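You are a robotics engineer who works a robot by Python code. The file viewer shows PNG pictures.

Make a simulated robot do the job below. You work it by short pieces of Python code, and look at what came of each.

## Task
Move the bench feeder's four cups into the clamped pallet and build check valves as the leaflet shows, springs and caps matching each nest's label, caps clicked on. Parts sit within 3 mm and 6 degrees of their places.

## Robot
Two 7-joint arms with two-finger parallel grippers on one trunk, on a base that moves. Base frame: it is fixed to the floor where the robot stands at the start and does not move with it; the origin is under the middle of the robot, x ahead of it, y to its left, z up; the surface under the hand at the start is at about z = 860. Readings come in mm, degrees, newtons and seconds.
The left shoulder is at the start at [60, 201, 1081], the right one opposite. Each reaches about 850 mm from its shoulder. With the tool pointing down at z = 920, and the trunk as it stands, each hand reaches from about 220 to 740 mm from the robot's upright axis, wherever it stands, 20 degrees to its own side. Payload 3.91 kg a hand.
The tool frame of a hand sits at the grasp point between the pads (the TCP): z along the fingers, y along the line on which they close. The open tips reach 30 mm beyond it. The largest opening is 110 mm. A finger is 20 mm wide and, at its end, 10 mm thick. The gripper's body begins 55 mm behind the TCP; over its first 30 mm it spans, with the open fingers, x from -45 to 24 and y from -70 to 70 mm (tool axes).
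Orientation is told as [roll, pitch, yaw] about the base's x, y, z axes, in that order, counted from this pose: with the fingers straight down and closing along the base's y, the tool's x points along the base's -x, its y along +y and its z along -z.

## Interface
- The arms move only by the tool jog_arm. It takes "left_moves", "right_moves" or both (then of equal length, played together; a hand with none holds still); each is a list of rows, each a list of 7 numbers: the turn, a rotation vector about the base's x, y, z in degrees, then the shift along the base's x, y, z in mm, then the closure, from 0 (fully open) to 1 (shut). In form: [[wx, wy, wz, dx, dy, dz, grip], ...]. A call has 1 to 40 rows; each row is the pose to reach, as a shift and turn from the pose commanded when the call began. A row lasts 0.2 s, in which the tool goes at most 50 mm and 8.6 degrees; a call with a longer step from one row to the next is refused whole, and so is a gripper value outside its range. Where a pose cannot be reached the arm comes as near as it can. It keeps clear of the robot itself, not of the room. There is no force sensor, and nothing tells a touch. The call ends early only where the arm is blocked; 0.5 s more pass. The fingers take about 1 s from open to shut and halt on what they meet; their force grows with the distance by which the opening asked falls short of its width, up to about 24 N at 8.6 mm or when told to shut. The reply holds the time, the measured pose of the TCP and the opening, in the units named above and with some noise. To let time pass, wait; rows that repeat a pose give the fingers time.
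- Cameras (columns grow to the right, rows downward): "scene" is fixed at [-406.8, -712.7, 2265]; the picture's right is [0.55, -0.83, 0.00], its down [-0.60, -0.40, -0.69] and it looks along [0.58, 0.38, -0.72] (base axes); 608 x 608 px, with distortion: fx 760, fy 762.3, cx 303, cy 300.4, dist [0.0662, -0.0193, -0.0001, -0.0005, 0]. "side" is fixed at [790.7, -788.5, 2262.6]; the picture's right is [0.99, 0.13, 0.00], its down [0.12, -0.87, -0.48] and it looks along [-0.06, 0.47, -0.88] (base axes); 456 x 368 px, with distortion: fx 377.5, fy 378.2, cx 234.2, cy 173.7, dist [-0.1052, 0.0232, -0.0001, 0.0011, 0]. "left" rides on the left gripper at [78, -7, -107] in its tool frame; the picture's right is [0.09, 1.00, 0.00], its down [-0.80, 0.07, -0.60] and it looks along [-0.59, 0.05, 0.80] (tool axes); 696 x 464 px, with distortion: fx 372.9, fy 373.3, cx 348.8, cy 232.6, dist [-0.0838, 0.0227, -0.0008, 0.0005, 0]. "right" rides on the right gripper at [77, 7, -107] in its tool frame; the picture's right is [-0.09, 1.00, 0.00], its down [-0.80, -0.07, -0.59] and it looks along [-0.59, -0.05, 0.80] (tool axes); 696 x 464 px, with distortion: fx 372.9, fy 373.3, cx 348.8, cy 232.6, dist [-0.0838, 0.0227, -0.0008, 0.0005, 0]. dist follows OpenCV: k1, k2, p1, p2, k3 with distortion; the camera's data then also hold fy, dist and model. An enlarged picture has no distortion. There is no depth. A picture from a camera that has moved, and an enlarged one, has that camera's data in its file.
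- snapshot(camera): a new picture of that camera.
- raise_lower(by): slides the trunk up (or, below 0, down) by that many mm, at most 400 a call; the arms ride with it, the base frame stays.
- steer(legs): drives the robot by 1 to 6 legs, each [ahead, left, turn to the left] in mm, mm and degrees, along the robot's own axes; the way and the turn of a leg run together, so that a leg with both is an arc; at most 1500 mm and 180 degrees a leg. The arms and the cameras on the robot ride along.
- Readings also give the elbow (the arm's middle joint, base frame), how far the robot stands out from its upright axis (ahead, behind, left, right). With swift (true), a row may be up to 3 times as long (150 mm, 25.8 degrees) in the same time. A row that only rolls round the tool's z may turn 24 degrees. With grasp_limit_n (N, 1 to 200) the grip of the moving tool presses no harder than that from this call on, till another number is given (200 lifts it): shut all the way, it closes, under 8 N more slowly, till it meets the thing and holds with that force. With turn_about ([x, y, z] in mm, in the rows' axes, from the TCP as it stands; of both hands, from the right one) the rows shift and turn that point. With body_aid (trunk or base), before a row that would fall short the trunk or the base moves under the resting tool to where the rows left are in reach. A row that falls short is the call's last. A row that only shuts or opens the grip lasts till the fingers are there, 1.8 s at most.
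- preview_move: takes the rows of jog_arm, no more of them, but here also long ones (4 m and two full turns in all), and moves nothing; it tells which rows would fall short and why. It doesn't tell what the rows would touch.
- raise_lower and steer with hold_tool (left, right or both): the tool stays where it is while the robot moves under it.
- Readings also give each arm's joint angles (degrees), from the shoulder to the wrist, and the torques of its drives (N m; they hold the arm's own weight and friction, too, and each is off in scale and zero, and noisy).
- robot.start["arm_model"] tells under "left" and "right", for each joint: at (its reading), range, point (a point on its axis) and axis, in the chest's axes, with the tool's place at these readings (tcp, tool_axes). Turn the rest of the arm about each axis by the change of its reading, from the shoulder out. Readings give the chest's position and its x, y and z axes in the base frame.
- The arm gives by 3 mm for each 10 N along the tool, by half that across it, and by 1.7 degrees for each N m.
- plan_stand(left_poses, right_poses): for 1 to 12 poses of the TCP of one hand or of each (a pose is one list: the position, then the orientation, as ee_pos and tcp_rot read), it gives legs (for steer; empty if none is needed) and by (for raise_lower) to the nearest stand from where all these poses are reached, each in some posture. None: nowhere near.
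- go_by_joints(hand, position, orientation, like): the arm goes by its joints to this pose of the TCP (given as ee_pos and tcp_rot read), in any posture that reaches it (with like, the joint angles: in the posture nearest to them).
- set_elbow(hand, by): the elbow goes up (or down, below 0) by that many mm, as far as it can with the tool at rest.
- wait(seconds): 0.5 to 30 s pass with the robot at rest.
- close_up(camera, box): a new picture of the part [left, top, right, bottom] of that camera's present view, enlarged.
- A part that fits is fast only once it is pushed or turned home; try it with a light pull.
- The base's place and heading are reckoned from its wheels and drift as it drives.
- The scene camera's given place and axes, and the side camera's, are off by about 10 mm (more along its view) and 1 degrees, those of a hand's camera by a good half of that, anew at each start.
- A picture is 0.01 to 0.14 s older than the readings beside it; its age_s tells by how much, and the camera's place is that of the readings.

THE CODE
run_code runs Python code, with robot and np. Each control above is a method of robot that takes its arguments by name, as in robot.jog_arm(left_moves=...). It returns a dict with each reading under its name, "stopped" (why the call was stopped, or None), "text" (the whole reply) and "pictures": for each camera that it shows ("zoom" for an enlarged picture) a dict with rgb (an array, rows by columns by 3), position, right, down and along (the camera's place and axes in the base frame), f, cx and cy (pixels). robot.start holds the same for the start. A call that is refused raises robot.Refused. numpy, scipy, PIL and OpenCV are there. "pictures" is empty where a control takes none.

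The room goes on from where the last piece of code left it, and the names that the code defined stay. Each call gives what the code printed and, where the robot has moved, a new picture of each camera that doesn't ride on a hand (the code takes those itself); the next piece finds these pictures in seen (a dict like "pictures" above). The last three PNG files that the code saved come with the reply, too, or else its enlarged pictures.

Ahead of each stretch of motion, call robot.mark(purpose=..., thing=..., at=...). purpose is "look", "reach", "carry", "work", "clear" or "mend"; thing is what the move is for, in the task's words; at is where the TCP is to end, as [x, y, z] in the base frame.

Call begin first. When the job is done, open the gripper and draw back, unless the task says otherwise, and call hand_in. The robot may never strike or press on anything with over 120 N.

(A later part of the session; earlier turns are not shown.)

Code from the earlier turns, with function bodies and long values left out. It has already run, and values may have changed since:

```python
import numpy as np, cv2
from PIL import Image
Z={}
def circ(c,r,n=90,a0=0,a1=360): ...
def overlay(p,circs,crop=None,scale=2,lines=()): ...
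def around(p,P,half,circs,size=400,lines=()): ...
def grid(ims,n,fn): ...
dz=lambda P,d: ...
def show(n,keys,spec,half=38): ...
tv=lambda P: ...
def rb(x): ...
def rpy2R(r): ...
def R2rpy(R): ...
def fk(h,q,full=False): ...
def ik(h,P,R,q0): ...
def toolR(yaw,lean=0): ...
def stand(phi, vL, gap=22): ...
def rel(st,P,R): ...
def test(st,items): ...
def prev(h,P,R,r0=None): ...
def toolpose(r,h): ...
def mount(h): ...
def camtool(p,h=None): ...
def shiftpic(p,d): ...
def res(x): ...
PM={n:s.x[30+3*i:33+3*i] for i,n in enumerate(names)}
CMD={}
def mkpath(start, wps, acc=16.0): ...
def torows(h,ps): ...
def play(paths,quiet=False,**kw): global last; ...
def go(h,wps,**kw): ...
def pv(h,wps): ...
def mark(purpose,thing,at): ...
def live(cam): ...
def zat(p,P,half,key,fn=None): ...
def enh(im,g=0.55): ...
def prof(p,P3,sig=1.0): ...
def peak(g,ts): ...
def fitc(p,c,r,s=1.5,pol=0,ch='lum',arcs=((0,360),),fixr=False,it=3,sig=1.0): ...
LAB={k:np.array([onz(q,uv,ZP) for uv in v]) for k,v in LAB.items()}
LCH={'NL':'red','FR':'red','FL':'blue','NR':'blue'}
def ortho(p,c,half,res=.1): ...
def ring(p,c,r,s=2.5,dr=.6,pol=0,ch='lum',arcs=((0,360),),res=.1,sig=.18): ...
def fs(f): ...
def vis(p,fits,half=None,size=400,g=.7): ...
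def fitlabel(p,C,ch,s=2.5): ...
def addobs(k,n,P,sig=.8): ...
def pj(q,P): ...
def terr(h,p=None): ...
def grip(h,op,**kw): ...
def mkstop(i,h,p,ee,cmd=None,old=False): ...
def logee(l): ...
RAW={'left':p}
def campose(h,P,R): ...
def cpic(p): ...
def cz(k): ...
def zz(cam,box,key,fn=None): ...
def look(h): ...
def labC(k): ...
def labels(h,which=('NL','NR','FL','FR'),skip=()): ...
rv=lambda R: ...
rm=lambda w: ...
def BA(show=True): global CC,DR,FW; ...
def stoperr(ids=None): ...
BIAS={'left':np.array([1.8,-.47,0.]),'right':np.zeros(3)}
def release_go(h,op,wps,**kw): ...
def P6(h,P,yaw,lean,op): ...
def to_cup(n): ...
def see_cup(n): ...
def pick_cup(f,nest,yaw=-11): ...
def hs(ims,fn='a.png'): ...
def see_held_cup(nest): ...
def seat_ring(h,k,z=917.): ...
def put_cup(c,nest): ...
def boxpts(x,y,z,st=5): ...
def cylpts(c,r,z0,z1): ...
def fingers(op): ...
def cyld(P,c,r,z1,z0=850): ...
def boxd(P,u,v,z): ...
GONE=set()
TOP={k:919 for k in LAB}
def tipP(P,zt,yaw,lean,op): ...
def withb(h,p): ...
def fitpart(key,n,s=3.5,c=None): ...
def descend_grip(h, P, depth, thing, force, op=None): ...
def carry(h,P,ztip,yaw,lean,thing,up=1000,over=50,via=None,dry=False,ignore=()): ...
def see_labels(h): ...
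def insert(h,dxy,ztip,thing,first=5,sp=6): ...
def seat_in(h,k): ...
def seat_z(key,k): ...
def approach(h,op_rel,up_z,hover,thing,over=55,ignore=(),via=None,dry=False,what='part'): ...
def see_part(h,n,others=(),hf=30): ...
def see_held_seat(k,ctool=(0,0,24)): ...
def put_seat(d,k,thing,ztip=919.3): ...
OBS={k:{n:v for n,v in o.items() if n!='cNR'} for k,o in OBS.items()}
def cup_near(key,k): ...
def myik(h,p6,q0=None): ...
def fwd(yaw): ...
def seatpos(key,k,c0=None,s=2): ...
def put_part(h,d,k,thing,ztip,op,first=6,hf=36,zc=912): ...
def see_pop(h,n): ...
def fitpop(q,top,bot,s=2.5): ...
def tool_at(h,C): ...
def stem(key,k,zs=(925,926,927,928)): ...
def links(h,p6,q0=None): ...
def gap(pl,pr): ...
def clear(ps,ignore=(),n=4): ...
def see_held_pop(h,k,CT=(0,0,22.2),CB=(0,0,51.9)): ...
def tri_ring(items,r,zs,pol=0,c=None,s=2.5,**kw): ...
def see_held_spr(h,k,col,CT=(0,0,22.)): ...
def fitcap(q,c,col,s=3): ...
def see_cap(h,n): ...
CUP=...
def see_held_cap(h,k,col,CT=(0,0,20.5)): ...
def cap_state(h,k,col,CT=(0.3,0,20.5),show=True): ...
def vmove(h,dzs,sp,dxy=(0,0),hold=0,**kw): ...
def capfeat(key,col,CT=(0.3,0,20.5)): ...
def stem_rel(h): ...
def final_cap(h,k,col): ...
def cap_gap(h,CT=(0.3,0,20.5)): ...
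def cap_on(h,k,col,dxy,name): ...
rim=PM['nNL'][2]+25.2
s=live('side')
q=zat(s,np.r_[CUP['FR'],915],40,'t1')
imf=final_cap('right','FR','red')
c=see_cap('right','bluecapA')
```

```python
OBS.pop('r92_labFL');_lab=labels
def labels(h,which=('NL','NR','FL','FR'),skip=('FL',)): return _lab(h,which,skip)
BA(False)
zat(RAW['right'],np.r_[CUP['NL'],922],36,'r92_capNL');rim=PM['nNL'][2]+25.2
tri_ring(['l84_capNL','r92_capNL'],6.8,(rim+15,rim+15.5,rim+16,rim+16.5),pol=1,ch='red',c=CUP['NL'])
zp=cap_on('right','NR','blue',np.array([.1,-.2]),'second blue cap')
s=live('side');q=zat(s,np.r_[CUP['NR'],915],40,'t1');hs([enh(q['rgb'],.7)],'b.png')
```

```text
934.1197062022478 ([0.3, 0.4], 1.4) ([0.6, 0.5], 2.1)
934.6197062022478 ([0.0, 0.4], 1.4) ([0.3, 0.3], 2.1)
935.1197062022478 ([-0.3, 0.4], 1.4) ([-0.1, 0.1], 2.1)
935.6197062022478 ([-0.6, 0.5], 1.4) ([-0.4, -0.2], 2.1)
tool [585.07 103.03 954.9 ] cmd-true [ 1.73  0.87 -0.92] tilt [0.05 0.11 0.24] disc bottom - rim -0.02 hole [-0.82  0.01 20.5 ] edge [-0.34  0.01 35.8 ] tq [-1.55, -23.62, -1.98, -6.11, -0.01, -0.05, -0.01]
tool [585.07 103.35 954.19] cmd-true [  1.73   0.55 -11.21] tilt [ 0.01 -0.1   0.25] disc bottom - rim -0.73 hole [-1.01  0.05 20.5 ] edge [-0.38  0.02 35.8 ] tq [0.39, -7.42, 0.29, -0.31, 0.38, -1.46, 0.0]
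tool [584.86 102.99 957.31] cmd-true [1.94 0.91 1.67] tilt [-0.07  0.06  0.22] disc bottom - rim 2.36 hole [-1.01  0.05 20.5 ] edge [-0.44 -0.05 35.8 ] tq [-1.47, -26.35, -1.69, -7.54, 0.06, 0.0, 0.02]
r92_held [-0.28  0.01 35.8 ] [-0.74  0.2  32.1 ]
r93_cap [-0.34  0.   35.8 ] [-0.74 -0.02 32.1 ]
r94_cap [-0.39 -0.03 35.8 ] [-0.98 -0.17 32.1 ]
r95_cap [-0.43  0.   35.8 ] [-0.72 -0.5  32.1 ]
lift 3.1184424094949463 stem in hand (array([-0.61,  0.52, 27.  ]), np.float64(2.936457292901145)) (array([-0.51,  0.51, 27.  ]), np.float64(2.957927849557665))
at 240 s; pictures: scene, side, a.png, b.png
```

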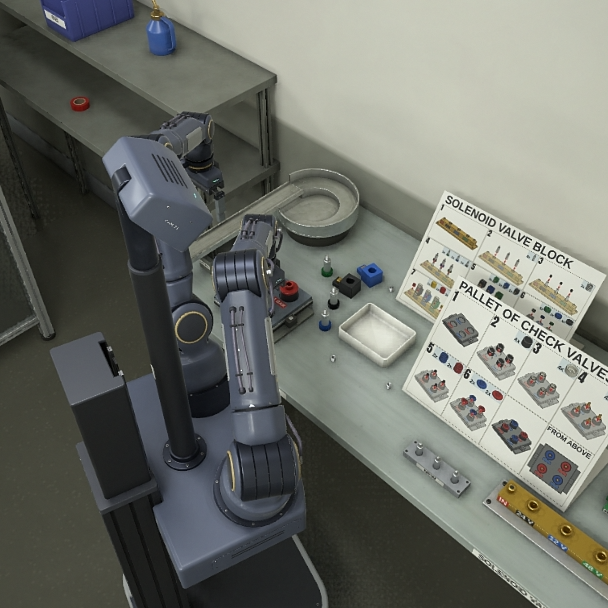

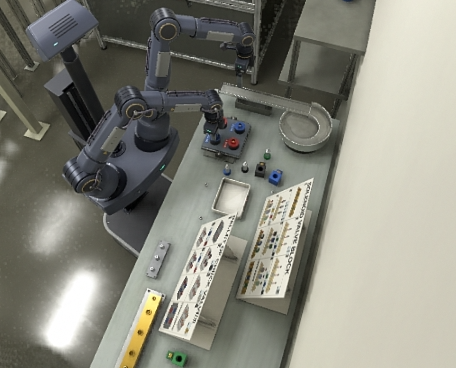

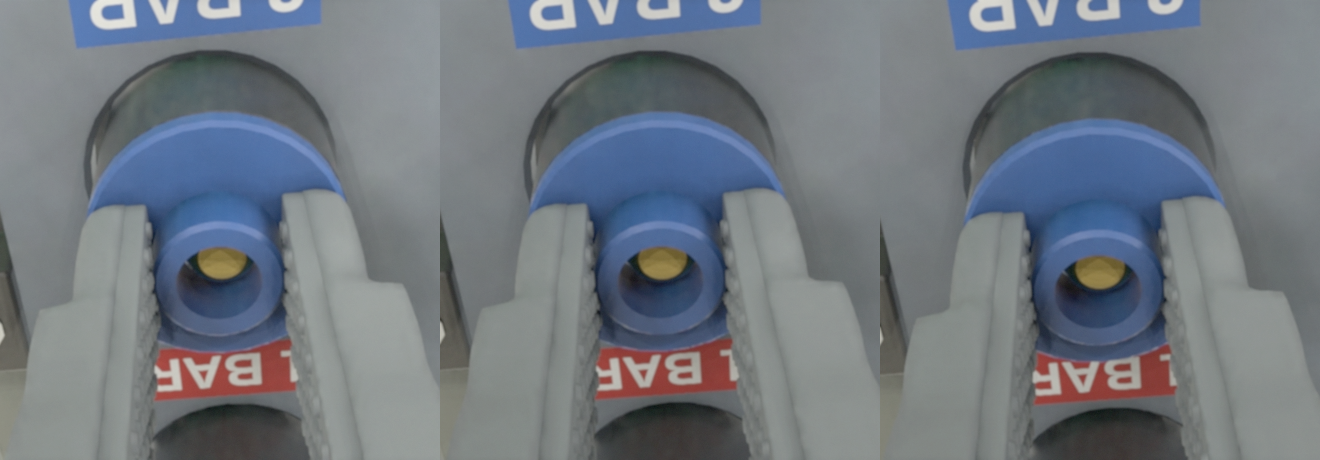

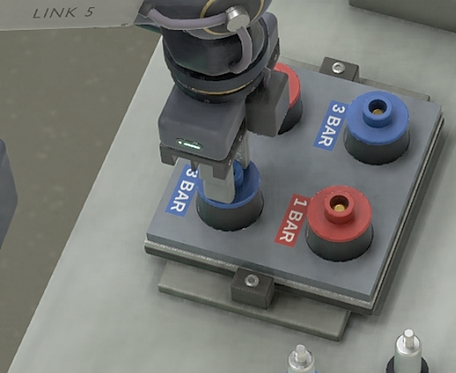

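```python
mark('work','set the valve back in its nest',CMD['right']-[0,0,4.4,0,0,0]);vmove('right',-4.4,3,quiet=True)
mark('clear','second blue cap',CMD['right']);grip('right',36,quiet=True)
imf=final_cap('right','NR','blue');TOP['NR']=936
up=CMD['right'].copy();up[2]=1030;wr=np.array([500,-170,1100,-11,0,110.])
pr=mkpath(CMD['right'],[(up,36,45),(wr,42,0)]);print(clear(pr[1:],['cupNR']))
mark('clear','finished valves',wr);play({'right':pr})
c=np.array([635,138,915.])
s=live('side');a=zat(s,c,85,'f_side');s=live('scene');b=zat(s,c,85,'f_scene')
p=look('right');rim=PM['nNL'][2]+25.2
cs=[(np.r_[PM['n'+k][:2],rim+15.5],6.8) for k in LAB]+[(np.r_[PM['n'+k][:2],rim+3.9],22.9) for k in LAB]
hs([enh(b['rgb'],.8),overlay(dict(a,rgb=enh(a['rgb'],.8)),cs,scale=1.6)]);hs([imf,p['rgb']],'b.png')
```

```text
hole [-0.6 -0.5] 6.7 far [-0.4 -0.7] near [-0.6 -0.5] tool z 954.6824154230022
[('cupNL', 40.3), ('cupFR', 55.4), ('pallet', 60.6), ('clampR', 66.1)]
right 12 rows t 244.6 cmd [ 500. -170. 1100.  -11.    0.  110.] err [-0.7 -2.  -1.6] [ 0.06 -0.22  0.1 ] open 108.7 q [-69.  25. -32. 101.  -3.  69.  23.] chest z 1080.4
at 245 s; pictures: scene, side, a.png, b.png
```

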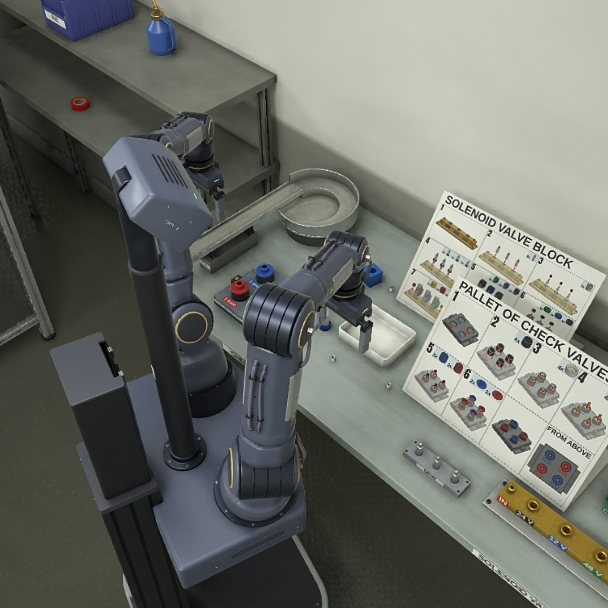

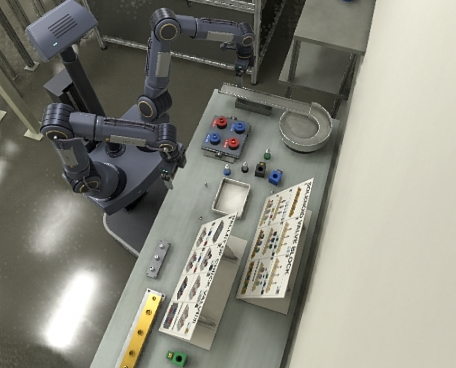

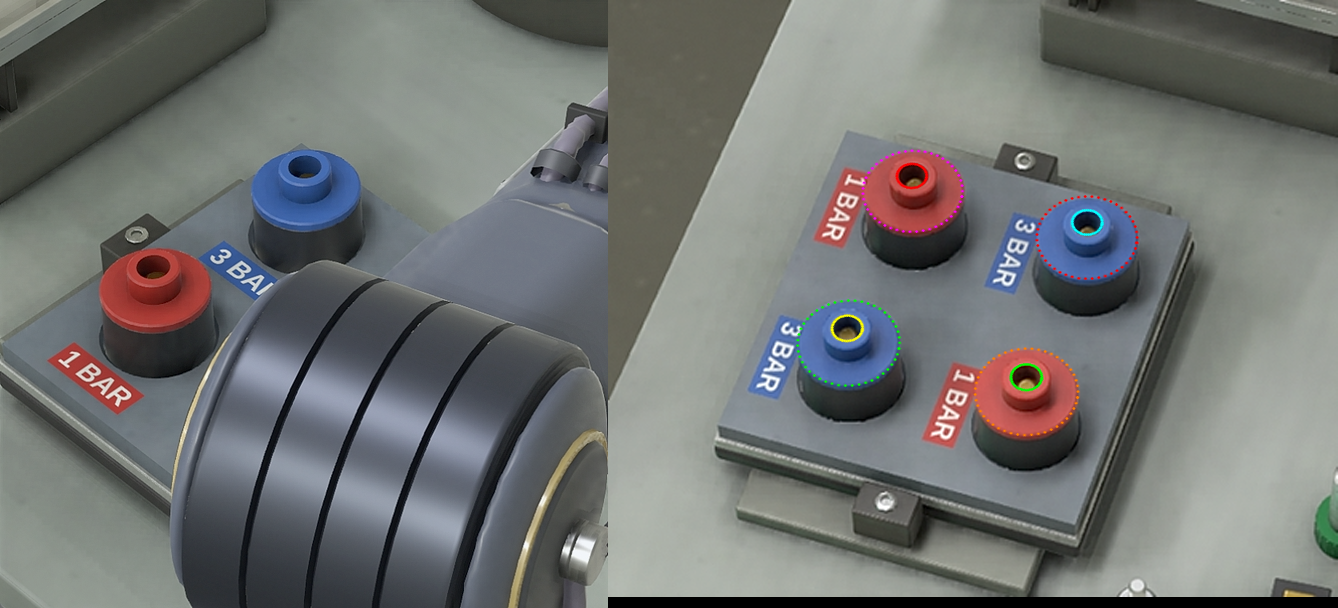

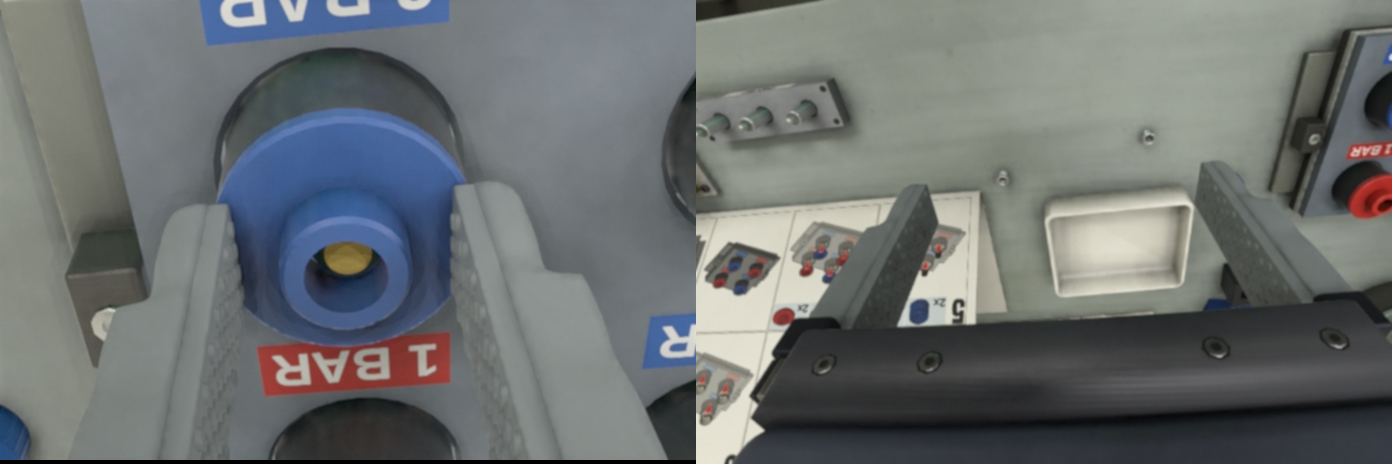

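```python
zz('side',[250,130,330,210],'e_far');zz('side',[140,160,240,290],'e_right');zz('side',[190,115,270,185],'e_pal')
grid([Z[k]['rgb'] for k in('d_far','d_right','d_pal','e_far','e_right','e_pal')],3,'a.png')
for k in LAB:
    f=ring(cz('f_side'),np.r_[PM['n'+k][:2],rim+15.5],6.8,dr=0,s=3,pol=1,ch=LCH[k]);print(k,LCH[k],f['c'][:2]-PM['n'+k][:2])
```

```text
NL red [1.9 0.1]
FR red [ 0.  -1.6]
FL blue [-0.8 -1.1]
NR blue [ 1.  -0.3]
at 245 s; pictures: a.png
```

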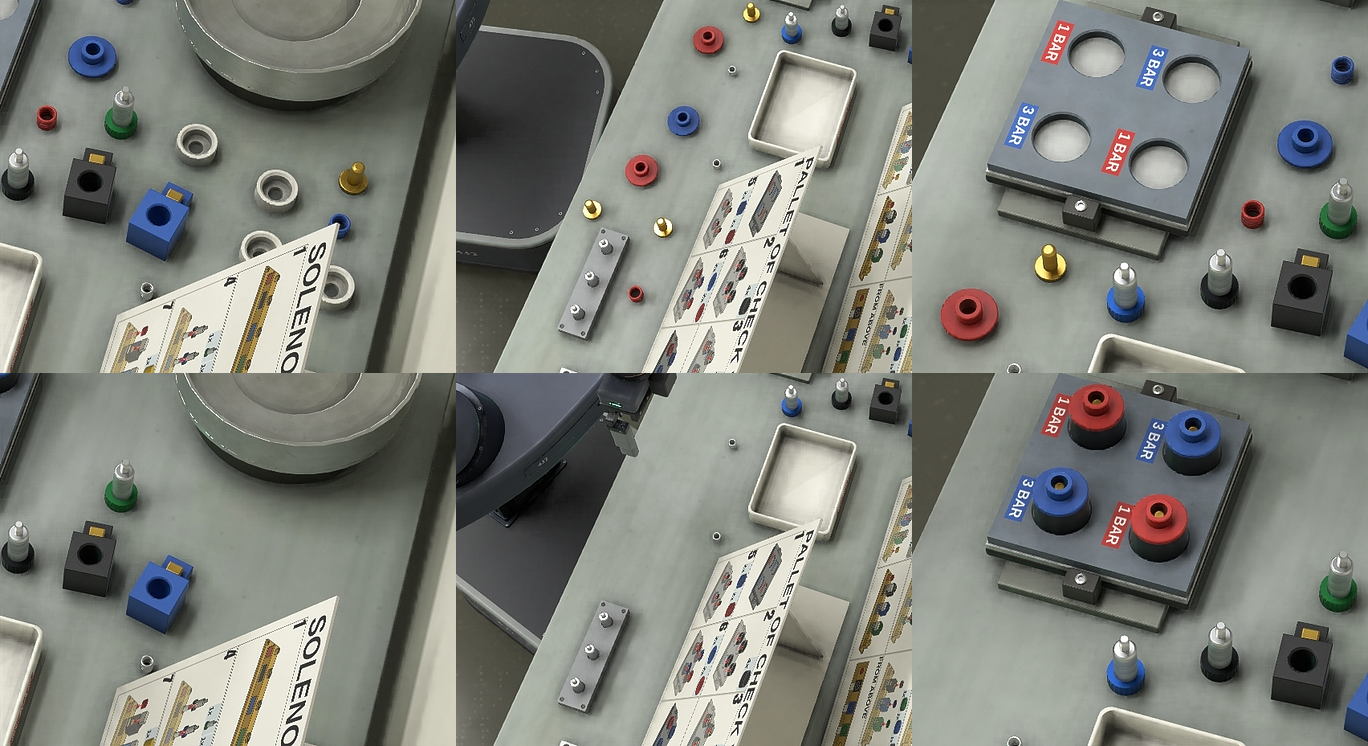

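Request:
hand_in()

```text
Handed in.
```

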